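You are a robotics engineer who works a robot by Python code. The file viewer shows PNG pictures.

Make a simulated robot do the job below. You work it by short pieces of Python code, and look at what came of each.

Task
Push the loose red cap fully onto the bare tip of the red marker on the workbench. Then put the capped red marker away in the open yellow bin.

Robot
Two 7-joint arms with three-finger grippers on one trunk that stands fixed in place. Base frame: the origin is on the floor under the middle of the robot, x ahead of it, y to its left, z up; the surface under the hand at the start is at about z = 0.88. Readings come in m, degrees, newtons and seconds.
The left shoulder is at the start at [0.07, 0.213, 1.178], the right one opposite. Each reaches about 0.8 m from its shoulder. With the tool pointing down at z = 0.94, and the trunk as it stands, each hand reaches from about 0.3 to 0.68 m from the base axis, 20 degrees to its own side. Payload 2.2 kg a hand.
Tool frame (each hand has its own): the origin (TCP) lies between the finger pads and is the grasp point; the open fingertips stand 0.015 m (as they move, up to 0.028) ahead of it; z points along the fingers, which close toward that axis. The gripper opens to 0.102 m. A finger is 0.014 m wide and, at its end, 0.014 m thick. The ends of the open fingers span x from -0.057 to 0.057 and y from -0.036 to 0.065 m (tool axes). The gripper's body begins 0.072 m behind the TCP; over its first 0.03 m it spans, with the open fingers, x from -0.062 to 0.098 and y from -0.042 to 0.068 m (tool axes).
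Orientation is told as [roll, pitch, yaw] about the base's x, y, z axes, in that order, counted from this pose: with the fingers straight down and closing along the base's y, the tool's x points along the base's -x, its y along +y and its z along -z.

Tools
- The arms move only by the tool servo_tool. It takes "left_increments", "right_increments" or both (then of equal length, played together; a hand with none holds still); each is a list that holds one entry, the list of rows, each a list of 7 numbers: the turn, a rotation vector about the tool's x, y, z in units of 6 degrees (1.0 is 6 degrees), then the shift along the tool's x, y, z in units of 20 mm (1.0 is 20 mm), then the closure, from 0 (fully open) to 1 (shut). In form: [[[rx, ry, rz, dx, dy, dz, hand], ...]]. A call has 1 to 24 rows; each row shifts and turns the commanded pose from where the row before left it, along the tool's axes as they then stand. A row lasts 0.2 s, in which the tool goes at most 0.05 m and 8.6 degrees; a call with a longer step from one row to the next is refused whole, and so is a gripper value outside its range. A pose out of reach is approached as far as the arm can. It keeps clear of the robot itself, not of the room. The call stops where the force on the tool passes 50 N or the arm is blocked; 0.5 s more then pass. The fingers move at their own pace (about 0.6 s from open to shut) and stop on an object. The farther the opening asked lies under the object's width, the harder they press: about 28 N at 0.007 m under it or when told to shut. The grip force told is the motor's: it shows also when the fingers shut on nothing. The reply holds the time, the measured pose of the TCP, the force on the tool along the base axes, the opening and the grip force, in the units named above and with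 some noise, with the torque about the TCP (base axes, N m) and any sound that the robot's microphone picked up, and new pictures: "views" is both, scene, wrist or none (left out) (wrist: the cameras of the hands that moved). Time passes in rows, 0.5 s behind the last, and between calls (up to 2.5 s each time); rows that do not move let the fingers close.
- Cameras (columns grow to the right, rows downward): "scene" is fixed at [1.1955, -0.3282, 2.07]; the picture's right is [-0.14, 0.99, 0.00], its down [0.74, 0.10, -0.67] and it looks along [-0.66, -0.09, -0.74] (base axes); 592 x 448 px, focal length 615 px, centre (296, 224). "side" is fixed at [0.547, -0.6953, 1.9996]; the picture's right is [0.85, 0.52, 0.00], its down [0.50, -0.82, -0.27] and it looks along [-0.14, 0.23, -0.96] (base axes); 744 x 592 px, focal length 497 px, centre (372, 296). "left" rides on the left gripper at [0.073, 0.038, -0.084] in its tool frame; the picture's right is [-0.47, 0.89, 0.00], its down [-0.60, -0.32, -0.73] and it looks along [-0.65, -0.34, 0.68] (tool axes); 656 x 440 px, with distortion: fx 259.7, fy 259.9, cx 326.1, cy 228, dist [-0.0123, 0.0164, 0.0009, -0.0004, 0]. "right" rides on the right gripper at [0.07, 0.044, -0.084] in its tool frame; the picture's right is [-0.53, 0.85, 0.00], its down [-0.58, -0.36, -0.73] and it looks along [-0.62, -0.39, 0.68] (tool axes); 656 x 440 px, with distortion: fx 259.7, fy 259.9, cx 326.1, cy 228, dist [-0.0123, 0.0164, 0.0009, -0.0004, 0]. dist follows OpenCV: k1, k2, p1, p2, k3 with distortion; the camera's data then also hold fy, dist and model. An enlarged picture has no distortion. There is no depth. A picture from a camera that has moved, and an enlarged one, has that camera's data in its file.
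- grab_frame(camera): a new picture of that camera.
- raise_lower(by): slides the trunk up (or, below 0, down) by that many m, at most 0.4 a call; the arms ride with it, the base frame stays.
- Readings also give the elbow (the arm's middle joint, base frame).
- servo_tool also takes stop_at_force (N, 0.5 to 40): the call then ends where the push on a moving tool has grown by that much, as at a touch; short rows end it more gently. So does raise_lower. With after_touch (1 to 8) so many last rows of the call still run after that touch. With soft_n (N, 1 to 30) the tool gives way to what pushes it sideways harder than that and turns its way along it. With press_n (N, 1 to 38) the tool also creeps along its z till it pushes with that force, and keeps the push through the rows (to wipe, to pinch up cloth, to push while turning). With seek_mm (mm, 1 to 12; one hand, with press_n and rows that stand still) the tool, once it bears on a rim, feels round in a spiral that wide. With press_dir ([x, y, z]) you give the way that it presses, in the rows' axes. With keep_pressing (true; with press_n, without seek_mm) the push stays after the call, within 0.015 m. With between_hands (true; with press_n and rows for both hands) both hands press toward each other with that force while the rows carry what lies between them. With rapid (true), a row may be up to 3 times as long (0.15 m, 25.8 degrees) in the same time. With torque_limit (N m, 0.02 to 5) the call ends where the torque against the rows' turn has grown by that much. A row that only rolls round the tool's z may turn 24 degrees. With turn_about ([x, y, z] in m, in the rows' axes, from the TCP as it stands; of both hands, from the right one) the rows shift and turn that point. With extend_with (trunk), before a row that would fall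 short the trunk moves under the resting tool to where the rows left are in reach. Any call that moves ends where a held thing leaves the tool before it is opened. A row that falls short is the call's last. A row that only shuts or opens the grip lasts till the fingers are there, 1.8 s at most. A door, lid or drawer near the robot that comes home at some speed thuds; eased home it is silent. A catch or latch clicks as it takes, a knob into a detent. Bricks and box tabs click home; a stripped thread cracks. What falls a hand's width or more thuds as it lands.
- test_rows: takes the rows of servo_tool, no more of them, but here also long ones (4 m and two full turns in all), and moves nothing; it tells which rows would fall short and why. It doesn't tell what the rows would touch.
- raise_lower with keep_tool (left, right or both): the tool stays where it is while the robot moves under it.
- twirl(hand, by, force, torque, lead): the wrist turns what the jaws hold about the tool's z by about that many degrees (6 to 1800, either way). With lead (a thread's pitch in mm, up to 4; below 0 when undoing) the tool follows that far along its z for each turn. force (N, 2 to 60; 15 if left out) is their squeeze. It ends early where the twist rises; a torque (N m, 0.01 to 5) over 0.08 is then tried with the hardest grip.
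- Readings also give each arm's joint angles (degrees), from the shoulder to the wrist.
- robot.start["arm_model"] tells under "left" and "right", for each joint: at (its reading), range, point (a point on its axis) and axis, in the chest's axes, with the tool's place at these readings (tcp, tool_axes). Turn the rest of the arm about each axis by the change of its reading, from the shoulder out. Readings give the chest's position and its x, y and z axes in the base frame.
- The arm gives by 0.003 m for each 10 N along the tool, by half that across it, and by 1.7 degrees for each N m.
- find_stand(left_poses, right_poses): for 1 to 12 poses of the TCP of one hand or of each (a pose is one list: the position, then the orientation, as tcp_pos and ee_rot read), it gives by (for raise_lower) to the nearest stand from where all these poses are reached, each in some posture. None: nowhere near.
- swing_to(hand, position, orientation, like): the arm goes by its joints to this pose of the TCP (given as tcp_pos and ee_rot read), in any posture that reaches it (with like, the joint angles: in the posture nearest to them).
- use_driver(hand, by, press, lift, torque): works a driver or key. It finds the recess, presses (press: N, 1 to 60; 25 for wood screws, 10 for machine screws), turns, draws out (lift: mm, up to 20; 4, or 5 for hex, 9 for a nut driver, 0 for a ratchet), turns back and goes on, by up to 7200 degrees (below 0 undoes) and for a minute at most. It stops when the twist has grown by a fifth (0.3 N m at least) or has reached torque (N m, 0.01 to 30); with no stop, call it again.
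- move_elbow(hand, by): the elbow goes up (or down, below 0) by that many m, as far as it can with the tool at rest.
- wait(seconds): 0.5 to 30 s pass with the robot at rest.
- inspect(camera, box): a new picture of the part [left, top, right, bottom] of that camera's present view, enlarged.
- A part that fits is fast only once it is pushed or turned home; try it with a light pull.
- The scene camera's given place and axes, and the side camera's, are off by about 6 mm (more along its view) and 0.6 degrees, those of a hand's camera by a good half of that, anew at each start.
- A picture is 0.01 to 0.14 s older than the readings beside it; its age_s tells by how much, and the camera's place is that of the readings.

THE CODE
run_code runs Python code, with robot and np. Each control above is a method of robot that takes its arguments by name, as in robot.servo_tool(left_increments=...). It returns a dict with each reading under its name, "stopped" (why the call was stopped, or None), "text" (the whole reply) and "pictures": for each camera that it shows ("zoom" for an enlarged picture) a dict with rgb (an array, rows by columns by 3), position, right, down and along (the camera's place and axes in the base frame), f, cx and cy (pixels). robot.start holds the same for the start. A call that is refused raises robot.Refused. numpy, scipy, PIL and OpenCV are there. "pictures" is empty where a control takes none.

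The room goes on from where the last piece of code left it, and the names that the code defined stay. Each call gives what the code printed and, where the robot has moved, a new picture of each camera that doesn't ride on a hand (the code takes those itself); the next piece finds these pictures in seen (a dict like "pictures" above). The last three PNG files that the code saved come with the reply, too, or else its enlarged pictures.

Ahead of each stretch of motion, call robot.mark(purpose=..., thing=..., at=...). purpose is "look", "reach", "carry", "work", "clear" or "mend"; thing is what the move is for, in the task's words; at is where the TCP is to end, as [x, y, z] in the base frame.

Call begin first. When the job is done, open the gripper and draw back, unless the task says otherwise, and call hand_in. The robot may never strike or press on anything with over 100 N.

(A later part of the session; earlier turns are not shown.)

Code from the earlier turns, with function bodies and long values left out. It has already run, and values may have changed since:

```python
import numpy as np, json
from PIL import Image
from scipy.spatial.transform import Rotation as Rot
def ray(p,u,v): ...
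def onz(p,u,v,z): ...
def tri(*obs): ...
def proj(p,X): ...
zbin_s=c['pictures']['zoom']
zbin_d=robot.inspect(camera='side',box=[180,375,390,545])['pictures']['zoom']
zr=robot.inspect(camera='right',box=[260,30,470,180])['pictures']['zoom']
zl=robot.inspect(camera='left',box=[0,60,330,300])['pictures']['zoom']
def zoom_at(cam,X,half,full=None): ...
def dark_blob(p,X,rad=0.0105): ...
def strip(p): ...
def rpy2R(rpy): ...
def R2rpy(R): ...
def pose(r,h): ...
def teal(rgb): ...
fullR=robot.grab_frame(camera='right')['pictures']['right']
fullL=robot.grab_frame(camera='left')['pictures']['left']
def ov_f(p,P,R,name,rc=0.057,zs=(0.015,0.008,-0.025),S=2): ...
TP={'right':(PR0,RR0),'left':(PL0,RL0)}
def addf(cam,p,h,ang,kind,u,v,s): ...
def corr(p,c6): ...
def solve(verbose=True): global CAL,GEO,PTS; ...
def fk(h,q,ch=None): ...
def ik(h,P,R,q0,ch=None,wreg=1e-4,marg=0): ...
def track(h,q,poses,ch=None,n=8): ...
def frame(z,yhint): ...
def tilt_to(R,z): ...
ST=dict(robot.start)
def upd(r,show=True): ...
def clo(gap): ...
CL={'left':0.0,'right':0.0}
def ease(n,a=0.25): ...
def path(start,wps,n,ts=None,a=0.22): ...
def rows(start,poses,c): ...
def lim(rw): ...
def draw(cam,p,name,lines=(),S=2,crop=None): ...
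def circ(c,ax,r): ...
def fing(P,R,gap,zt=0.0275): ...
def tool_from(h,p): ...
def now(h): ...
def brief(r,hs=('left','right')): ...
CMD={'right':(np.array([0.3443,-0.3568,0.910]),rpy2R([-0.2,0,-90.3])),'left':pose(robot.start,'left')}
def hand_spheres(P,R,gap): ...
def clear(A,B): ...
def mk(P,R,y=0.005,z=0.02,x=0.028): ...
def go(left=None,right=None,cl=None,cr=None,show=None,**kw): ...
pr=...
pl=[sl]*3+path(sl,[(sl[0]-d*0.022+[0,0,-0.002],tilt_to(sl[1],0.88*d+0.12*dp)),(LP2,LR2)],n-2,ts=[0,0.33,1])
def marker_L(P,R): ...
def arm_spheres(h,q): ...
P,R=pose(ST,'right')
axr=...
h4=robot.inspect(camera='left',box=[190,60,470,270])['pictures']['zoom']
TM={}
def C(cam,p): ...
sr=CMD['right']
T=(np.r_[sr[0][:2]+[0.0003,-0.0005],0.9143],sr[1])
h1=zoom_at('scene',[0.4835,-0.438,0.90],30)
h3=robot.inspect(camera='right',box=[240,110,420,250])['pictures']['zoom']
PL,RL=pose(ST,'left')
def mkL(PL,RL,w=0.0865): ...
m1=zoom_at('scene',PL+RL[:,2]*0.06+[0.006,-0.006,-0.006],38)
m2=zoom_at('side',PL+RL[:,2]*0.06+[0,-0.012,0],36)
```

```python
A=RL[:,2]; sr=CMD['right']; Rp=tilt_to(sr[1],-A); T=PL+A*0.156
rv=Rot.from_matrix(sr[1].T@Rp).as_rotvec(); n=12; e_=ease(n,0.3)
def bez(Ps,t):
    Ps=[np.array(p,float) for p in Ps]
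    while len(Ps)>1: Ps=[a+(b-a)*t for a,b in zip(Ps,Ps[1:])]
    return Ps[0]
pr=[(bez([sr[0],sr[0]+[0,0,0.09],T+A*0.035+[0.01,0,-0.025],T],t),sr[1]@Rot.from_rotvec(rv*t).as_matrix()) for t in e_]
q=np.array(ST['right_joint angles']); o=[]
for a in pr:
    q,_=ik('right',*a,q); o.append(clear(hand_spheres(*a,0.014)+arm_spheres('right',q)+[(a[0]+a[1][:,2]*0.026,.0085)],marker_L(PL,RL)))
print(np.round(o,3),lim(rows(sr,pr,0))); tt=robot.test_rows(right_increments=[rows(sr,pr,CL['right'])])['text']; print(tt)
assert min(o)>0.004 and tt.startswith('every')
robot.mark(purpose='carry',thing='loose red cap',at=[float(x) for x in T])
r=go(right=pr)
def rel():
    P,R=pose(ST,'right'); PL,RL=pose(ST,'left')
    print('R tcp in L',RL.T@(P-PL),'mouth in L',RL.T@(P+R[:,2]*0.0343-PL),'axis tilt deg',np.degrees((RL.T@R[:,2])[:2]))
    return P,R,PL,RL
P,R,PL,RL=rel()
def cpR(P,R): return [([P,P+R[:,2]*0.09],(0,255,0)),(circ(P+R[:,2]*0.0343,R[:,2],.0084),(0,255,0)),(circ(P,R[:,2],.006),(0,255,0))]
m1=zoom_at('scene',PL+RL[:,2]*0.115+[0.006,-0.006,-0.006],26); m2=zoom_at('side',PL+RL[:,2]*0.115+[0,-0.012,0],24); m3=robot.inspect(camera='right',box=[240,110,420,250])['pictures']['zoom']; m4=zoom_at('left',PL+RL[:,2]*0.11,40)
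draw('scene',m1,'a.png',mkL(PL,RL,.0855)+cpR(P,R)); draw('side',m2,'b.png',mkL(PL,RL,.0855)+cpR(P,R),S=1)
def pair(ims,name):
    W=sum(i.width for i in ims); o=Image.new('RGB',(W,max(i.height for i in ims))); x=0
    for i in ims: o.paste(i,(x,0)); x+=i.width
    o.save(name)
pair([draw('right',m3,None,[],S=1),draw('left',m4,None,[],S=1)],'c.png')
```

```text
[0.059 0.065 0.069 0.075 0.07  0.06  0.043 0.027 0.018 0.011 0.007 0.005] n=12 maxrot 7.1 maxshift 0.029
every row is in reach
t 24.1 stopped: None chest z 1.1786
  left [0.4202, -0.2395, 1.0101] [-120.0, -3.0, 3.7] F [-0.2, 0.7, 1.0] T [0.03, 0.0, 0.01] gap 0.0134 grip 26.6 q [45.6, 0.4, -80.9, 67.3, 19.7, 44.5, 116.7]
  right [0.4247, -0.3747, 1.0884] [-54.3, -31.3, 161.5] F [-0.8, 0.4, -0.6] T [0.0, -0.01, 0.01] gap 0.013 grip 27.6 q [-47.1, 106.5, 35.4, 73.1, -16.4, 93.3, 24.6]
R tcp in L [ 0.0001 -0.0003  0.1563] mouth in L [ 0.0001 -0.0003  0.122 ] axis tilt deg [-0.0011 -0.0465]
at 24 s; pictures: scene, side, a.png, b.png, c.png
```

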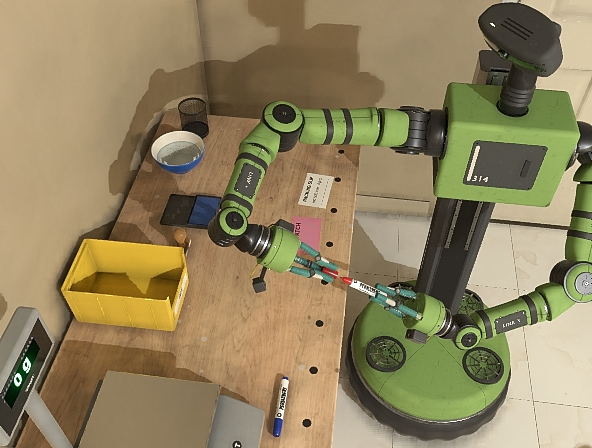

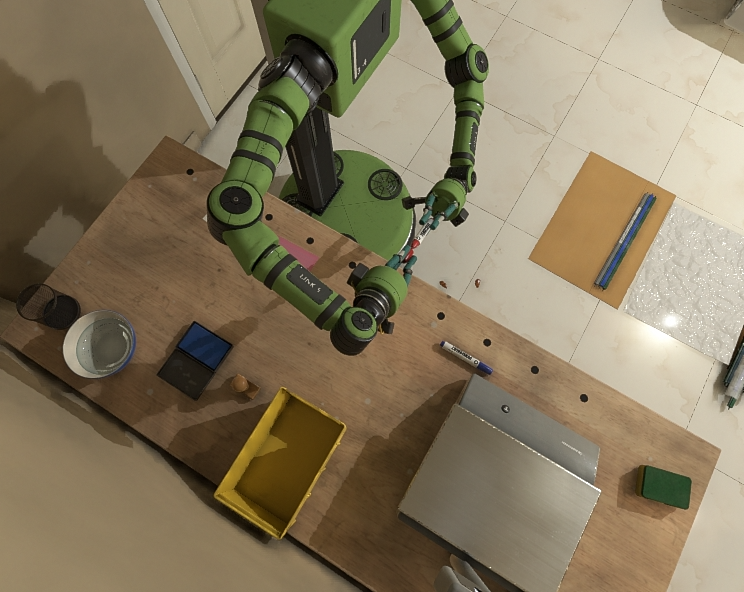

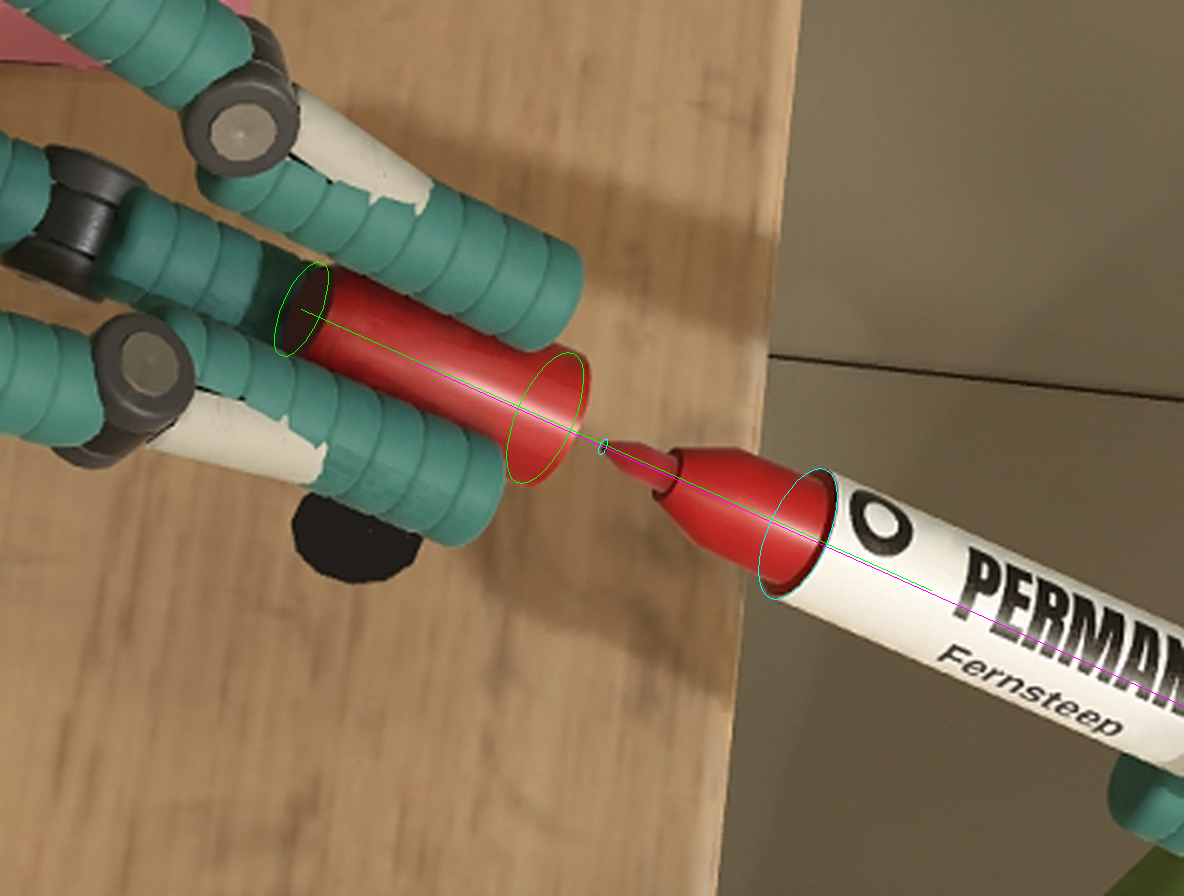

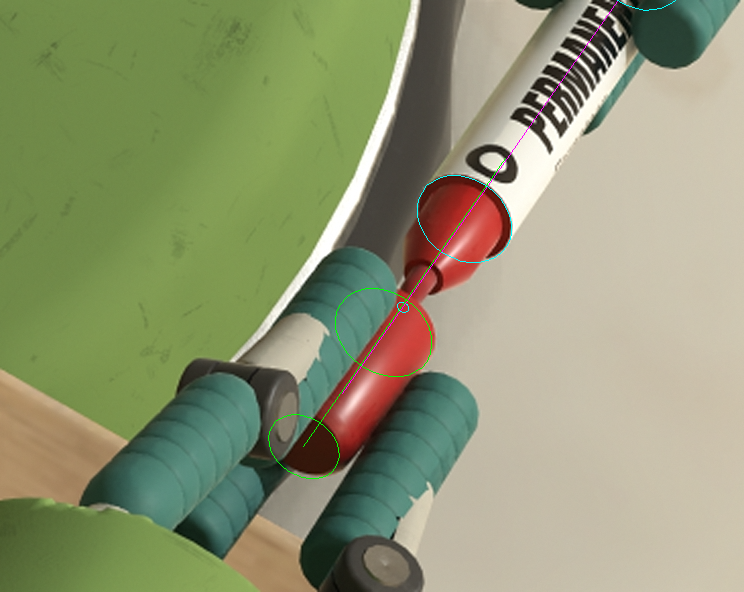

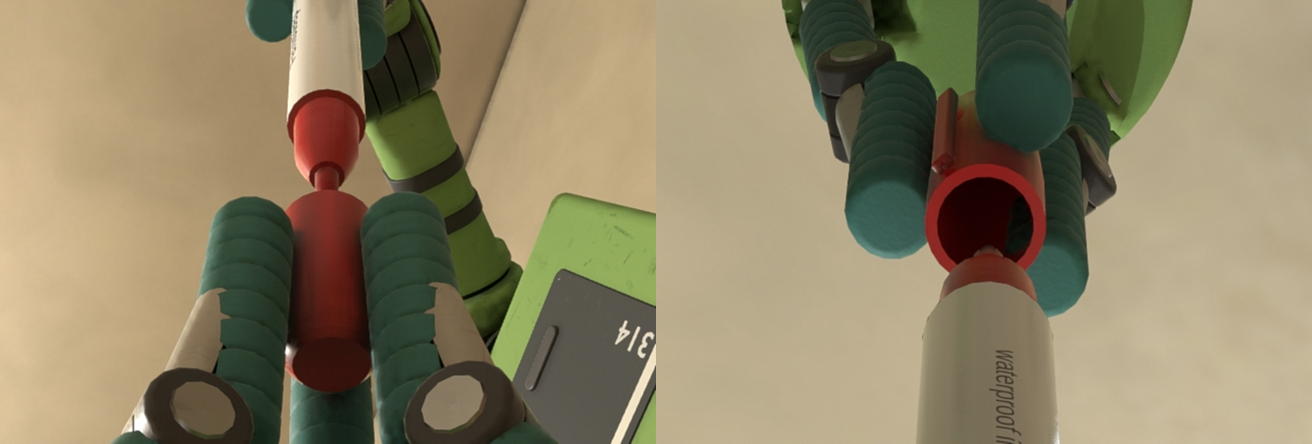

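```python
sr=CMD['right']; T=(sr[0]-A*0.037+RL@np.array([0.0001,0.0003,0]),sr[1])
robot.mark(purpose='work',thing='red cap onto the red marker',at=[float(x) for x in T[0]])
r=go(right=path(sr,[T],9,a=0.2),stop_at_force=6)
def look():
    global P,R,PL,RL,m1,m2,m3,m4
    P,R,PL,RL=rel(); print('F on R in L axes',RL.T@ST['right_contact_force'],'F on L',RL.T@ST['left_contact_force'])
    m1=zoom_at('scene',PL+RL[:,2]*0.085+[0.006,-0.006,-0.006],26); m3=robot.inspect(camera='right',box=[240,110,420,250])['pictures']['zoom']; m4=robot.inspect(camera='left',box=[190,60,470,270])['pictures']['zoom']
    draw('scene',m1,'a.png',[]); pair([draw('right',m3,None,[],S=1),draw('left',m4,None,[],S=1)],'c.png')
look()
```

```text
t 26.3 stopped: None chest z 1.1787
  left [0.4198, -0.2387, 1.0087] [-120.1, -3.0, 3.7] F [-0.9, 2.5, 0.3] T [-0.02, -0.04, -0.05] gap 0.0134 grip 26.8 q [45.6, 0.5, -80.9, 67.2, 19.6, 44.7, 116.7]
  right [0.4219, -0.3436, 1.0704] [-54.2, -31.4, 161.2] F [1.3, -2.0, 1.6] T [-0.03, 0.01, -0.01] gap 0.013 grip 28.0 q [-49.0, 104.4, 37.7, 81.2, -18.5, 86.2, 27.0]
R tcp in L [ 0.0014 -0.001   0.1217] mouth in L [ 0.0013 -0.001   0.0874] axis tilt deg [-0.1513 -0.0923]
F on R in L axes [-1.2504 -0.2864  2.5699] F on L [ 0.7201 -1.5728 -2.039 ]
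at 26 s; pictures: scene, side, a.png, c.png
```

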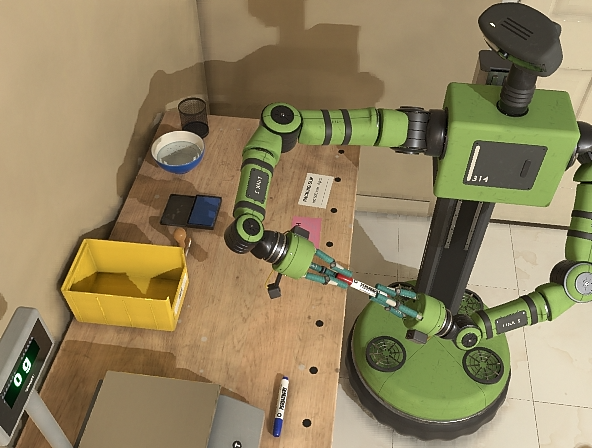

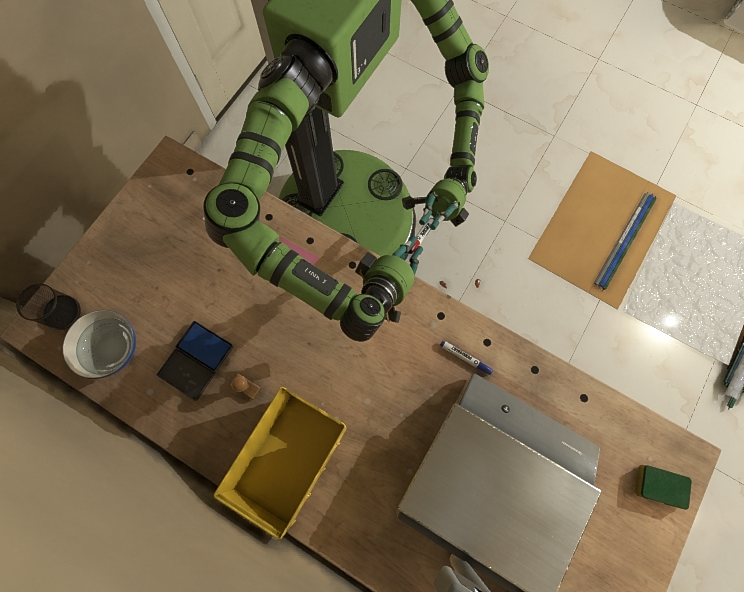

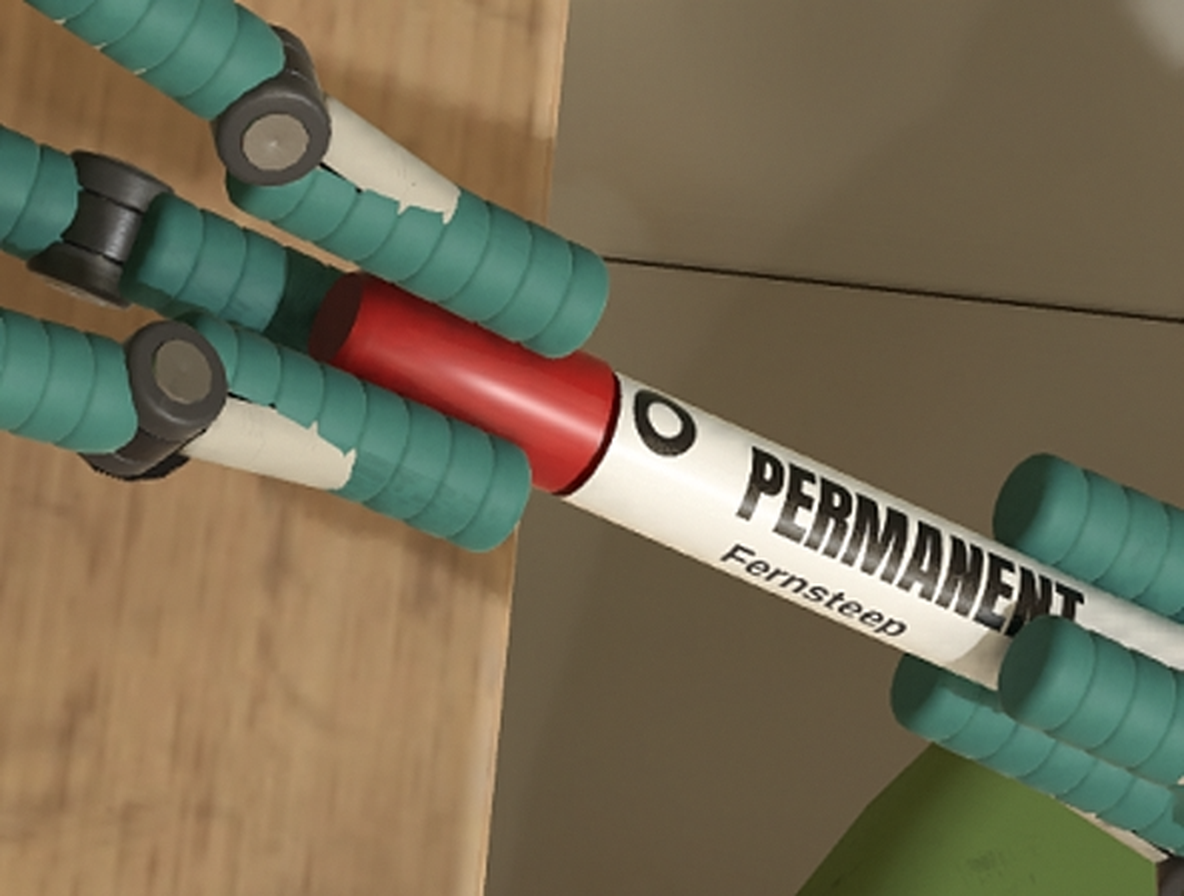

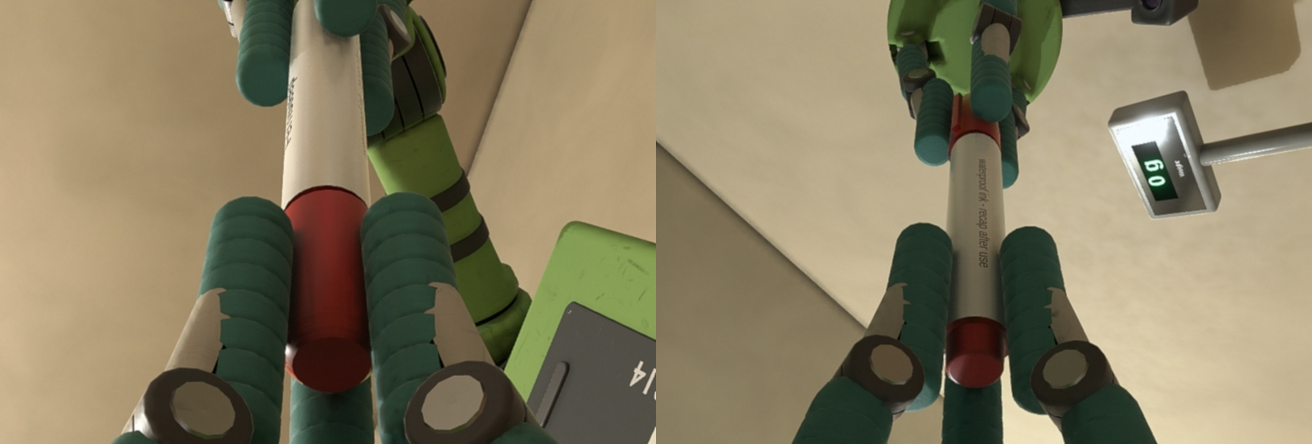

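```python
sr=CMD['right']; seat=sr; T=(sr[0]-A*0.014+RL@np.array([-0.0005,0.0003,0]),sr[1])
robot.mark(purpose='work',thing='red cap onto the red marker',at=[float(x) for x in T[0]])
r=go(right=path(sr,[T],6,a=0.2),stop_at_force=24); print(r['text'][-300:])
look()
```

```text
t 27.9 stopped: None chest z 1.1787
  left [0.4219, -0.233, 1.0055] [-120.1, -3.0, 3.8] F [-1.9, 15.7, -0.2] T [-0.17, -0.09, -0.11] gap 0.0134 grip 26.6 q [45.4, 1.3, -81.0, 67.1, 19.5, 45.6, 116.8]
  right [0.4245, -0.3372, 1.0648] [-54.0, -31.0, 160.9] F [1.7, -15.8, 6.2] T [-0.18, -0.02, 0.01] gap 0.013 grip 28.3 q [-49.1, 104.4, 37.4, 82.7, -18.7, 84.3, 27.1]
   heard : snap
 82.7, -18.7, 84.3, 27.1]
right_elbow: [0.1545, -0.5028, 1.2224]
right joints allow a turn about the tool's z of: [190.0, -200.0]
trunk travel left (down, up): [-0.715, 0.225]
chest position: [0.0009, -0.0003, 1.1787]
chest axes: [[1.0, 0.0, -0.0001], [0.0, 1.0, 0.0], [0.0001, 0.0, 1.0]]
heard: snap
R tcp in L [0.0012 0.0008 0.1199] mouth in L [0.0009 0.0009 0.0856] axis tilt deg [-0.5453  0.2342]
F on R in L axes [-0.9727  2.6358 16.8249] F on L [  0.8646  -7.7855 -13.7397]
at 28 s; pictures: scene, side, a.png, c.png
```

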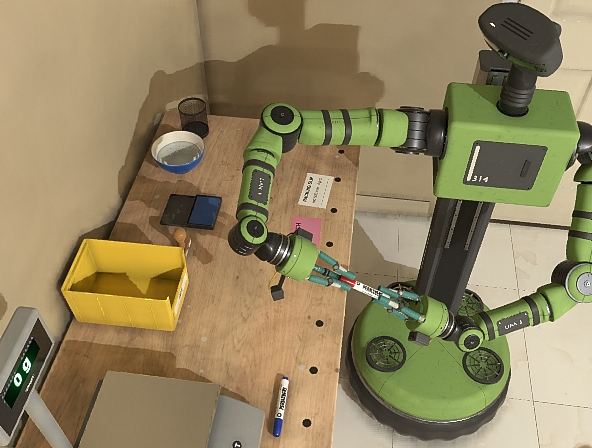

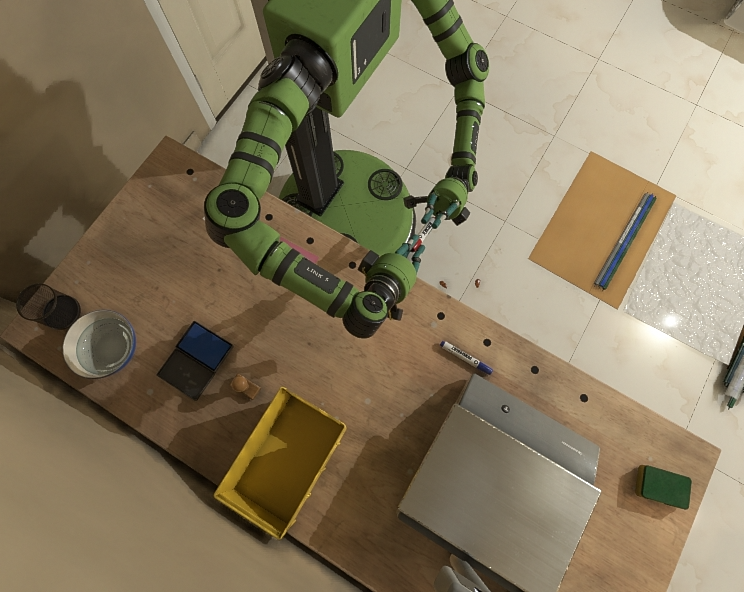

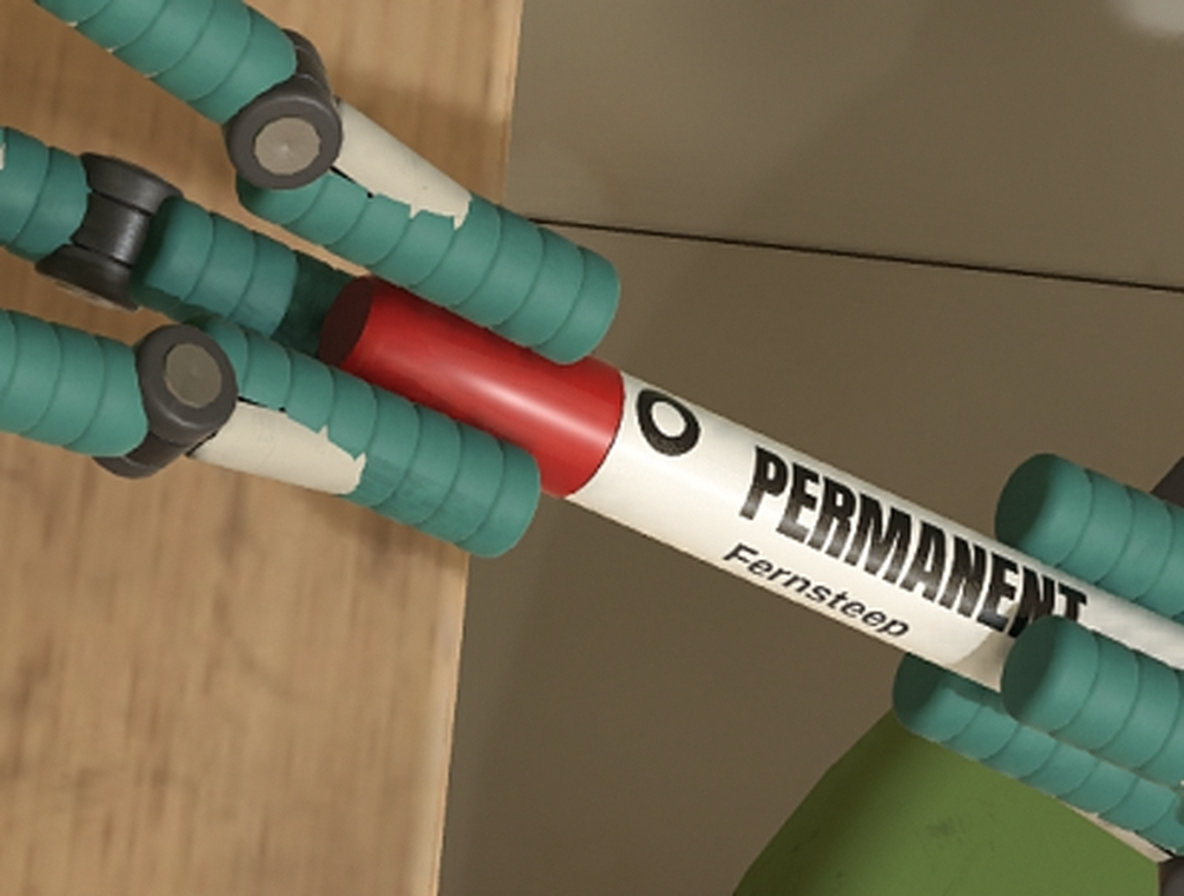

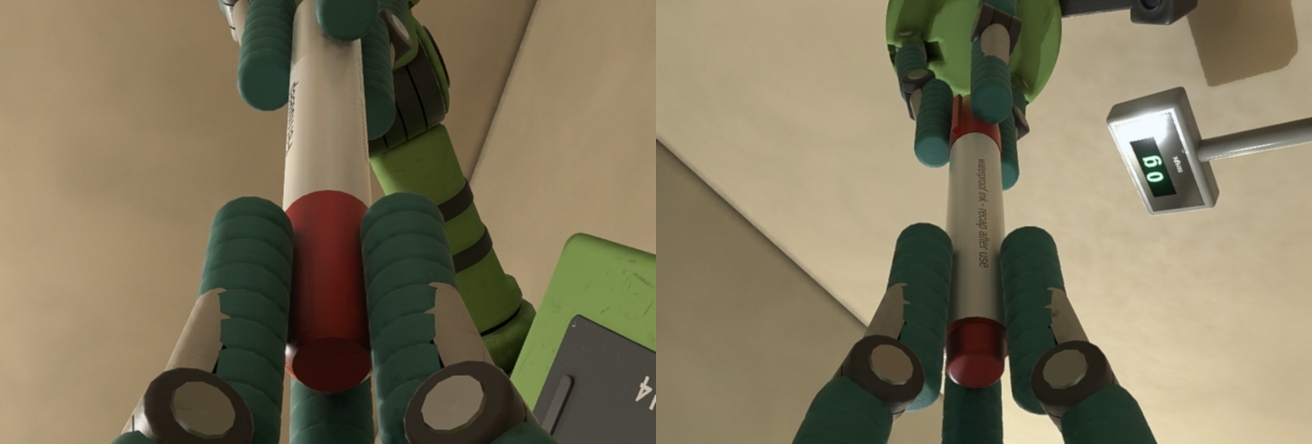

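```python
sr=CMD['right']; T=(sr[0]+A*0.0187,sr[1])
robot.mark(purpose='work',thing='red cap on the red marker (light pull)',at=[float(x) for x in T[0]])
r=go(right=path(sr,[T],5,a=0.3)+[T]*2)
look(); print('mean',RL.T@ST['right_mean force'],RL.T@ST['left_mean force'])
```

```text
t 29.3 stopped: None chest z 1.1787
  left [0.4195, -0.2406, 1.0114] [-119.6, -3.0, 3.7] F [0.1, -3.3, 1.4] T [0.21, 0.01, 0.0] gap 0.0134 grip 26.8 q [45.8, 0.4, -80.9, 67.5, 19.6, 44.0, 116.7]
  right [0.4229, -0.3451, 1.0711] [-54.1, -31.3, 161.3] F [-0.1, 3.7, -1.7] T [-0.07, -0.02, -0.06] gap 0.013 grip 27.8 q [-48.5, 104.6, 37.2, 80.8, -18.4, 86.8, 26.7]
   left_mean force : [0.41, -3.98, 1.67]
   right_mean force : [0.02, 4.02, -1.83]
R tcp in L [ 0.0002 -0.0004  0.1204] mouth in L [ 0.0002 -0.0001  0.0861] axis tilt deg [-0.0446  0.5165]
F on R in L axes [-0.0498 -0.3445 -4.0582] F on L [0.0397 0.409  3.5625]
mean [-0.1832 -0.3792 -4.3969] [-0.2395  0.5317  4.2962]
at 29 s; pictures: scene, side, a.png, c.png
```

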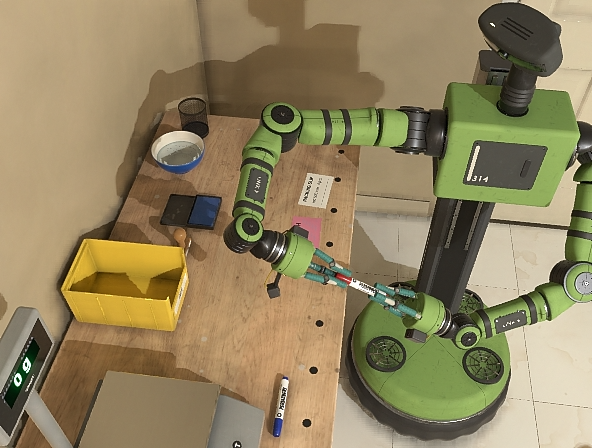

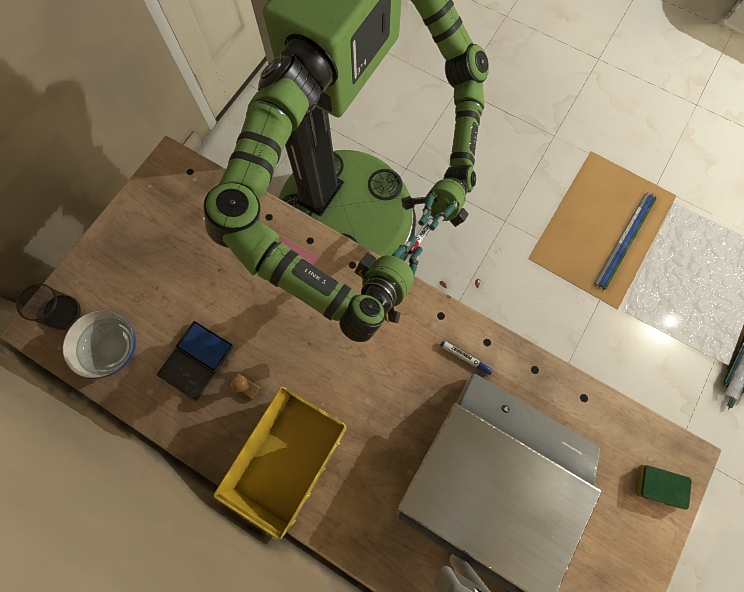

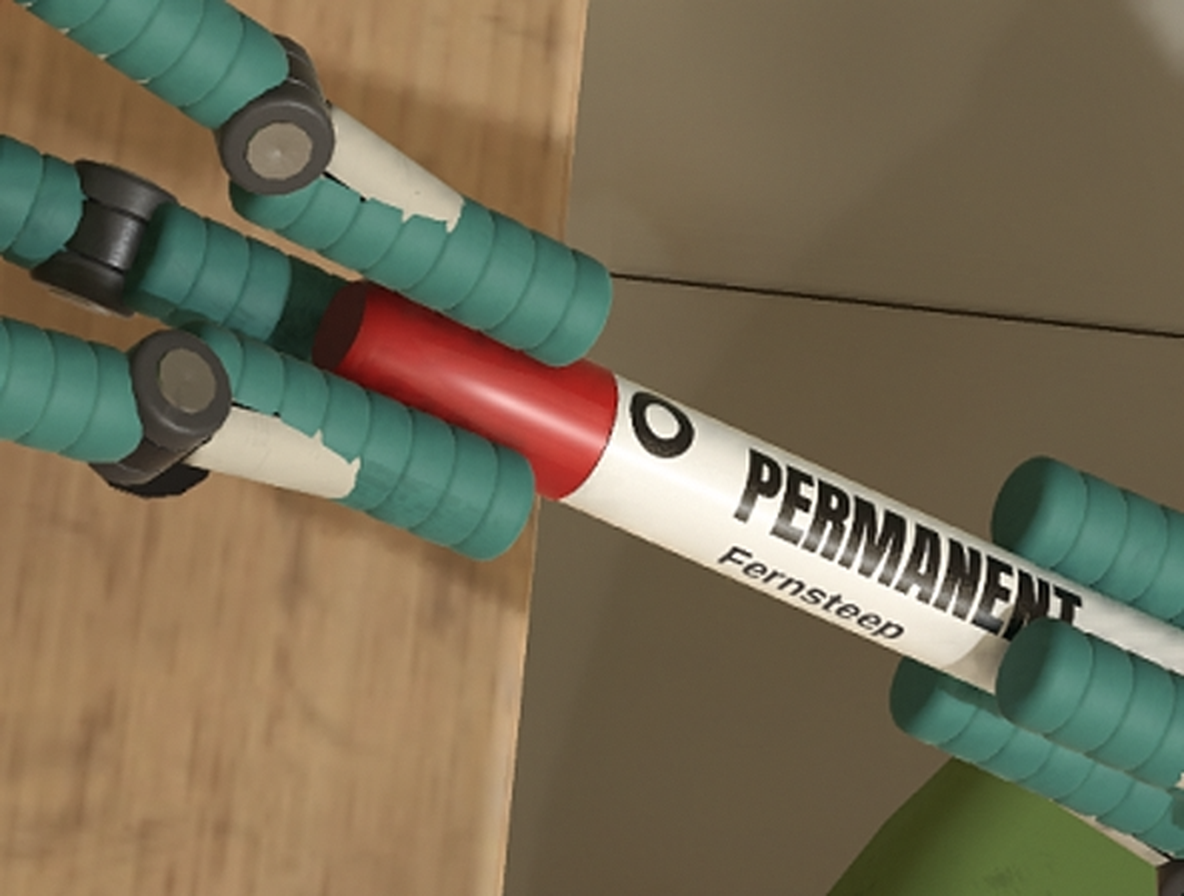

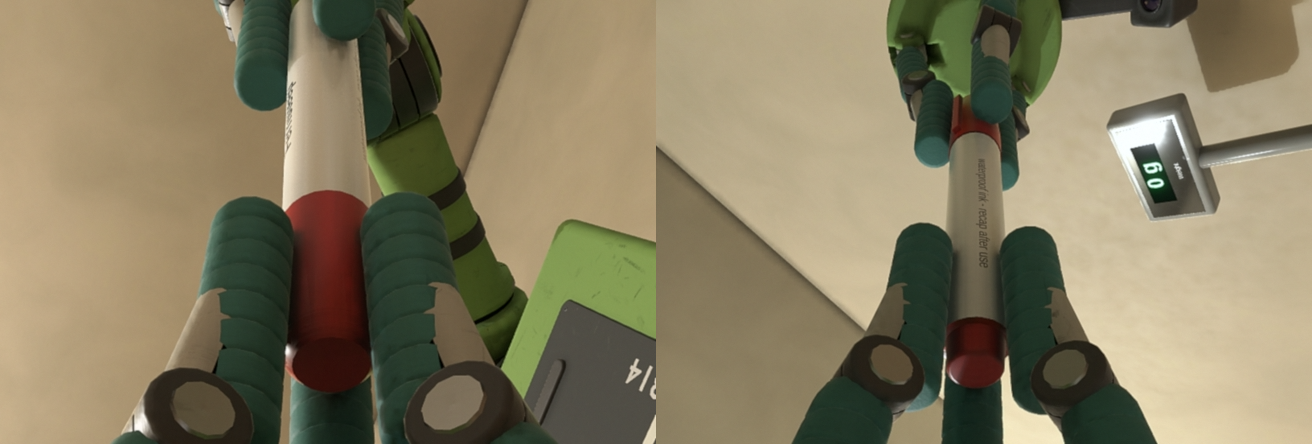

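```python
bs,bd=C('scene',zbin_s),C('side',zbin_d)
print('floor patch corner',*tri((bs,367,277),(bd,382,244)))
for n,a,b in [('back-x top',(147,72),(126,420)),('back+x top',(60,262),(356,573)),('front-x top',(511,105),(361,43)),('front+x top',(457,287),(583,181))]: print(n,*tri((bs,*a),(bd,*b)))
zl['tool']=TP['left']; zr['tool']=TP['right']; cl=C('left',zl)
b1=zoom_at('scene',[0.42,-0.71,0.93],55)
def box(x0,x1,y0,y1,z): return [[x0,y0,z],[x1,y0,z],[x1,y1,z],[x0,y1,z],[x0,y0,z]]
Ls=[([[0.343,-0.6945,z],[0.489,-0.692,z]],c) for z,c in((0.94,(255,0,0)),(0.95,(0,0,255)),(0.96,(0,255,0)))]
draw('scene',b1,'a.png',Ls); draw('left',zl,'b.png',Ls,S=3,crop=(0,600,750,1320))
fullR['tool']=TP['right']; draw('right',fullR,'c.png',Ls,S=6,crop=(1000,1000,1650,1750))
```

```text
floor patch corner [ 0.3966 -0.7907  0.8837] [0.00029532276925203836, 0.000295322769252135]
back-x top [ 0.3459 -0.9244  1.0045] [0.0001724573865828603, 0.0001724573865830572]
back+x top [ 0.4919 -0.9224  1.0047] [0.0003417381574965529, 0.0003417381574969022]
front-x top [ 0.3419 -0.6952  1.0049] [0.0002886100144596255, 0.0002886100144594073]
front+x top [ 0.4875 -0.6911  1.0159] [0.00412773656052759, 0.004127736560527552]
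at 29 s; pictures: a.png, b.png, c.png
```

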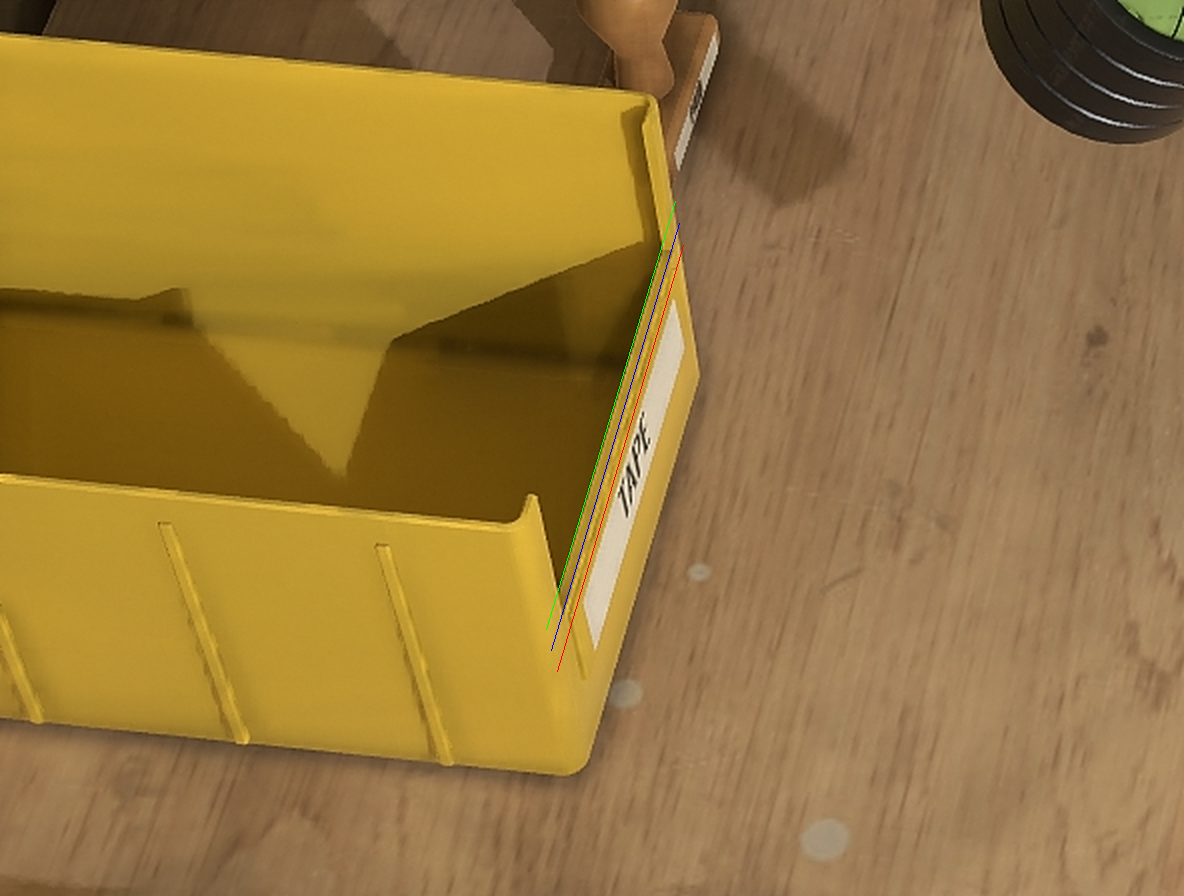

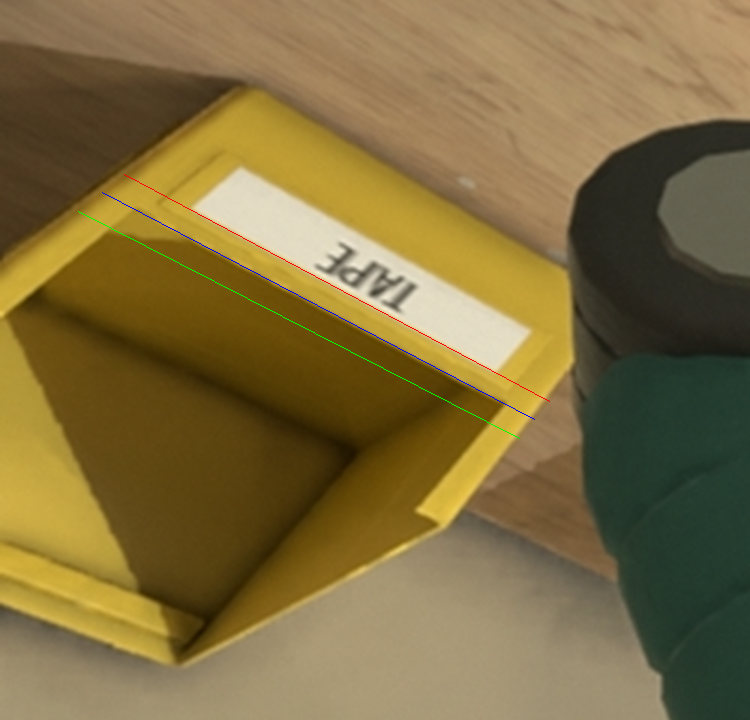

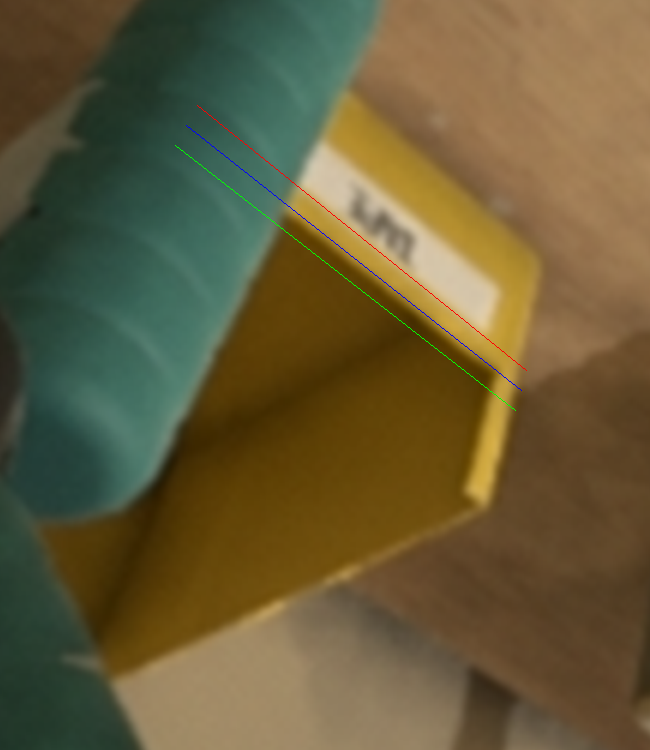

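```python
def quad(a,b,z0,z1):
    a,b=np.array(a),np.array(b); n=int(np.linalg.norm(b-a)/.004)+2
    return [np.r_[a+(b-a)*t,z] for t in np.linspace(0,1,n) for z in np.linspace(z0,z1,int((z1-z0)/.005)+2)]
BIN=np.array(quad([.344,-.695],[.348,-.922],.88,1.005)+quad([.486,-.692],[.490,-.920],.88,1.005)+quad([.348,-.921],[.490,-.919],.88,1.005)+quad([.344,-.696],[.486,-.693],.88,.951)+quad([.344,-.695],[.357,-.695],.88,1.005)+quad([.473,-.692],[.486,-.692],.88,1.005))
def handdist(P,R,gap,marker=True):
    X=(BIN-P)@R; rr=np.hypot(X[:,0],X[:,1]); out={}
    def cyl(r_,z0,z1): return np.hypot(np.maximum(rr-r_,0),np.maximum(np.maximum(z0-X[:,2],X[:,2]-z1),0)).min()
    def bx(ang,r0,r1,w,z0,z1):
        c,s=np.cos(np.radians(ang)),np.sin(np.radians(ang)); u=X[:,0]*c+X[:,1]*s; v=-X[:,0]*s+X[:,1]*c
        return np.sqrt(np.maximum(np.maximum(r0-u,u-r1),0)**2+np.maximum(abs(v)-w,0)**2+np.maximum(np.maximum(z0-X[:,2],X[:,2]-z1),0)**2).min()
    return np.array([cyl(.044,-.14,-.072),cyl(.055,-.27,-.16),bx(150,.04,.063,.019,-.12,-.072),bx(32,.04,.108,.017,-.12,-.072),cyl(gap/2+.025,-.075,.028),cyl(.0085,0,.13) if marker else 1])
th=np.radians(34); zb=np.array([0.015,-np.cos(th),-np.sin(th)]); zb/=np.linalg.norm(zb); Rb=frame(zb,[0,0,1])
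BUTT=np.array([0.418,-0.892,0.8893]); TB=BUTT-zb*0.129; T=TB+[0,0.002,0.011]; print(TB,R2rpy(Rb),handdist(TB,Rb,0.045))
sr=CMD['right']; sl=CMD['left']; rv=Rot.from_matrix(sr[1].T@Rb).as_rotvec(); n=23; e_=ease(n,0.25)
er=np.r_[0,0,ease(n-2,0.25)]
pr=[sr]+[(bez([sr[0],sr[0]+A*0.16,T+[0,0.075,0.15],T],t),sr[1]@Rot.from_rotvec(rv*u).as_matrix()) for t,u in zip(e_,er)]
LB=(sl[0]-A*0.05+[0,0,0.004],sl[1]); pl=[sl]+path(sl,[LB],5,a=0.35); pl+= [LB]*(len(pr)-len(pl))
q=np.array(ST['right_joint angles'])
for a,b in zip(pr,pl):
    q,e=ik('right',*a,q); mk_=[(a[0]+a[1][:,2]*z,.0085) for z in np.linspace(0,.122,15)]
    print(np.round(a[0],3),'butt',np.round(a[0]+a[1][:,2]*.129,3),'bin %.3f'%handdist(*a,.014).min(),'L %.3f'%clear(mk_,hand_spheres(*b,.05)),np.round(q),'%.4f'%e)
print(lim(rows(sr,pr,0)))
print(robot.test_rows(left_increments=[rows(sl,pl,.5)],right_increments=[rows(sr,pr,CL['right'])])['text'])
print(robot.test_rows(right_increments=[rows(sr,pr[1:]+[(TB,Rb)],CL['right'])])['text'])
```

```text
[ 0.4161 -0.7851  0.9614] [  56.0043    0.     -178.9634] [0.0153 0.0596 0.0112 0.0152 0.0118 0.0224]
[ 0.424 -0.347  1.071] butt [ 0.421 -0.235  1.007] bin 0.178 L 0.017 [-49. 105.  37.  80. -18.  87.  27.] 0.0000
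[ 0.424 -0.349  1.073] butt [ 0.421 -0.237  1.008] bin 0.178 L 0.016 [-49. 105.  37.  80. -18.  87.  26.] 0.0000
[ 0.425 -0.355  1.076] butt [ 0.421 -0.244  1.012] bin 0.178 L 0.016 [-49. 105.  37.  78. -18.  89.  26.] 0.0000
[ 0.425 -0.366  1.082] butt [ 0.421 -0.255  1.016] bin 0.176 L 0.029 [-48. 106.  37.  75. -18.  91.  26.] 0.0000
[ 0.425 -0.382  1.089] butt [ 0.42  -0.273  1.019] bin 0.164 L 0.052 [-48. 107.  37.  72. -19.  95.  25.] 0.0000
[ 0.425 -0.403  1.096] butt [ 0.417 -0.299  1.021] bin 0.152 L 0.076 [-48. 109.  37.  66. -21.  99.  23.] 0.0000
[ 0.425 -0.429  1.104] butt [ 0.415 -0.332  1.02 ] bin 0.143 L 0.104 [-48. 113.  37.  59. -24. 105.  20.] 0.0000
[ 0.425 -0.458  1.11 ] butt [ 0.411 -0.37   1.016] bin 0.139 L 0.138 [-49. 117.  36.  50. -28. 110.  14.] 0.0000
[ 0.425 -0.487  1.113] butt [ 0.407 -0.412  1.01 ] bin 0.132 L 0.176 [-51. 121.  35.  42. -33. 113.   7.] 0.0000
[ 0.424 -0.516  1.115] butt [ 0.404 -0.456  1.002] bin 0.132 L 0.217 [-53. 125.  33.  34. -38. 115.  -1.] 0.0000
[ 0.423 -0.545  1.114] butt [ 0.401 -0.501  0.995] bin 0.137 L 0.260 [-56. 128.  30.  26. -41. 115. -10.] 0.0000
[ 0.422 -0.574  1.111] butt [ 0.399 -0.546  0.987] bin 0.126 L 0.303 [-59. 131.  28.  19. -45. 113. -18.] 0.0000
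[ 0.422 -0.603  1.105] butt [ 0.398 -0.591  0.979] bin 0.099 L 0.347 [-60. 131.  25.  18. -48. 109. -22.] 0.0000
[ 0.421 -0.631  1.097] butt [ 0.397 -0.635  0.97 ] bin 0.054 L 0.390 [-57. 130.  22.  24. -53. 101. -23.] 0.0000
[ 0.42  -0.658  1.087] butt [ 0.397 -0.679  0.962] bin 0.013 L 0.426 [-53. 128.  19.  31. -59.  93. -22.] 0.0000
[ 0.419 -0.683  1.074] butt [ 0.399 -0.721  0.953] bin 0.017 L 0.449 [-50. 126.  16.  38. -65.  85. -20.] 0.0000
[ 0.418 -0.707  1.059] butt [ 0.4   -0.76   0.943] bin 0.039 L 0.470 [-48. 124.  12.  45. -71.  77. -16.] 0.0000
[ 0.417 -0.729  1.042] butt [ 0.403 -0.797  0.933] bin 0.040 L 0.489 [-46. 123.   8.  50. -78.  68. -11.] 0.0000
[ 0.417 -0.748  1.023] butt [ 0.407 -0.829  0.924] bin 0.037 L 0.505 [-47. 122.   4.  55. -86.  60.  -5.] 0.0000
[ 0.416 -0.762  1.006] butt [ 0.41  -0.854  0.916] bin 0.036 L 0.518 [-49. 122.   1.  59. -93.  54.   3.] 0.0000
[ 0.416 -0.772  0.992] butt [ 0.414 -0.871  0.909] bin 0.025 L 0.527 [-51. 122.  -1.  61. -99.  50.  10.] 0.0000
[ 0.416 -0.778  0.981] butt [ 0.416 -0.882  0.904] bin 0.022 L 0.533 [ -54.  122.   -2.   61. -105.   47.   16.] 0.0000
[ 0.416 -0.782  0.975] butt [ 0.417 -0.888  0.901] bin 0.019 L 0.536 [ -56.  123.   -2.   61. -108.   46.   20.] 0.0000
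[ 0.416 -0.783  0.972] butt [ 0.418 -0.89   0.9  ] bin 0.018 L 0.537 [ -57.  123.   -3.   61. -109.   45.   22.] 0.0000
n=24 maxrot 7.6 maxshift 0.029
every row is in reach
every row is in reach
at 29 s; pictures: scene, side
```

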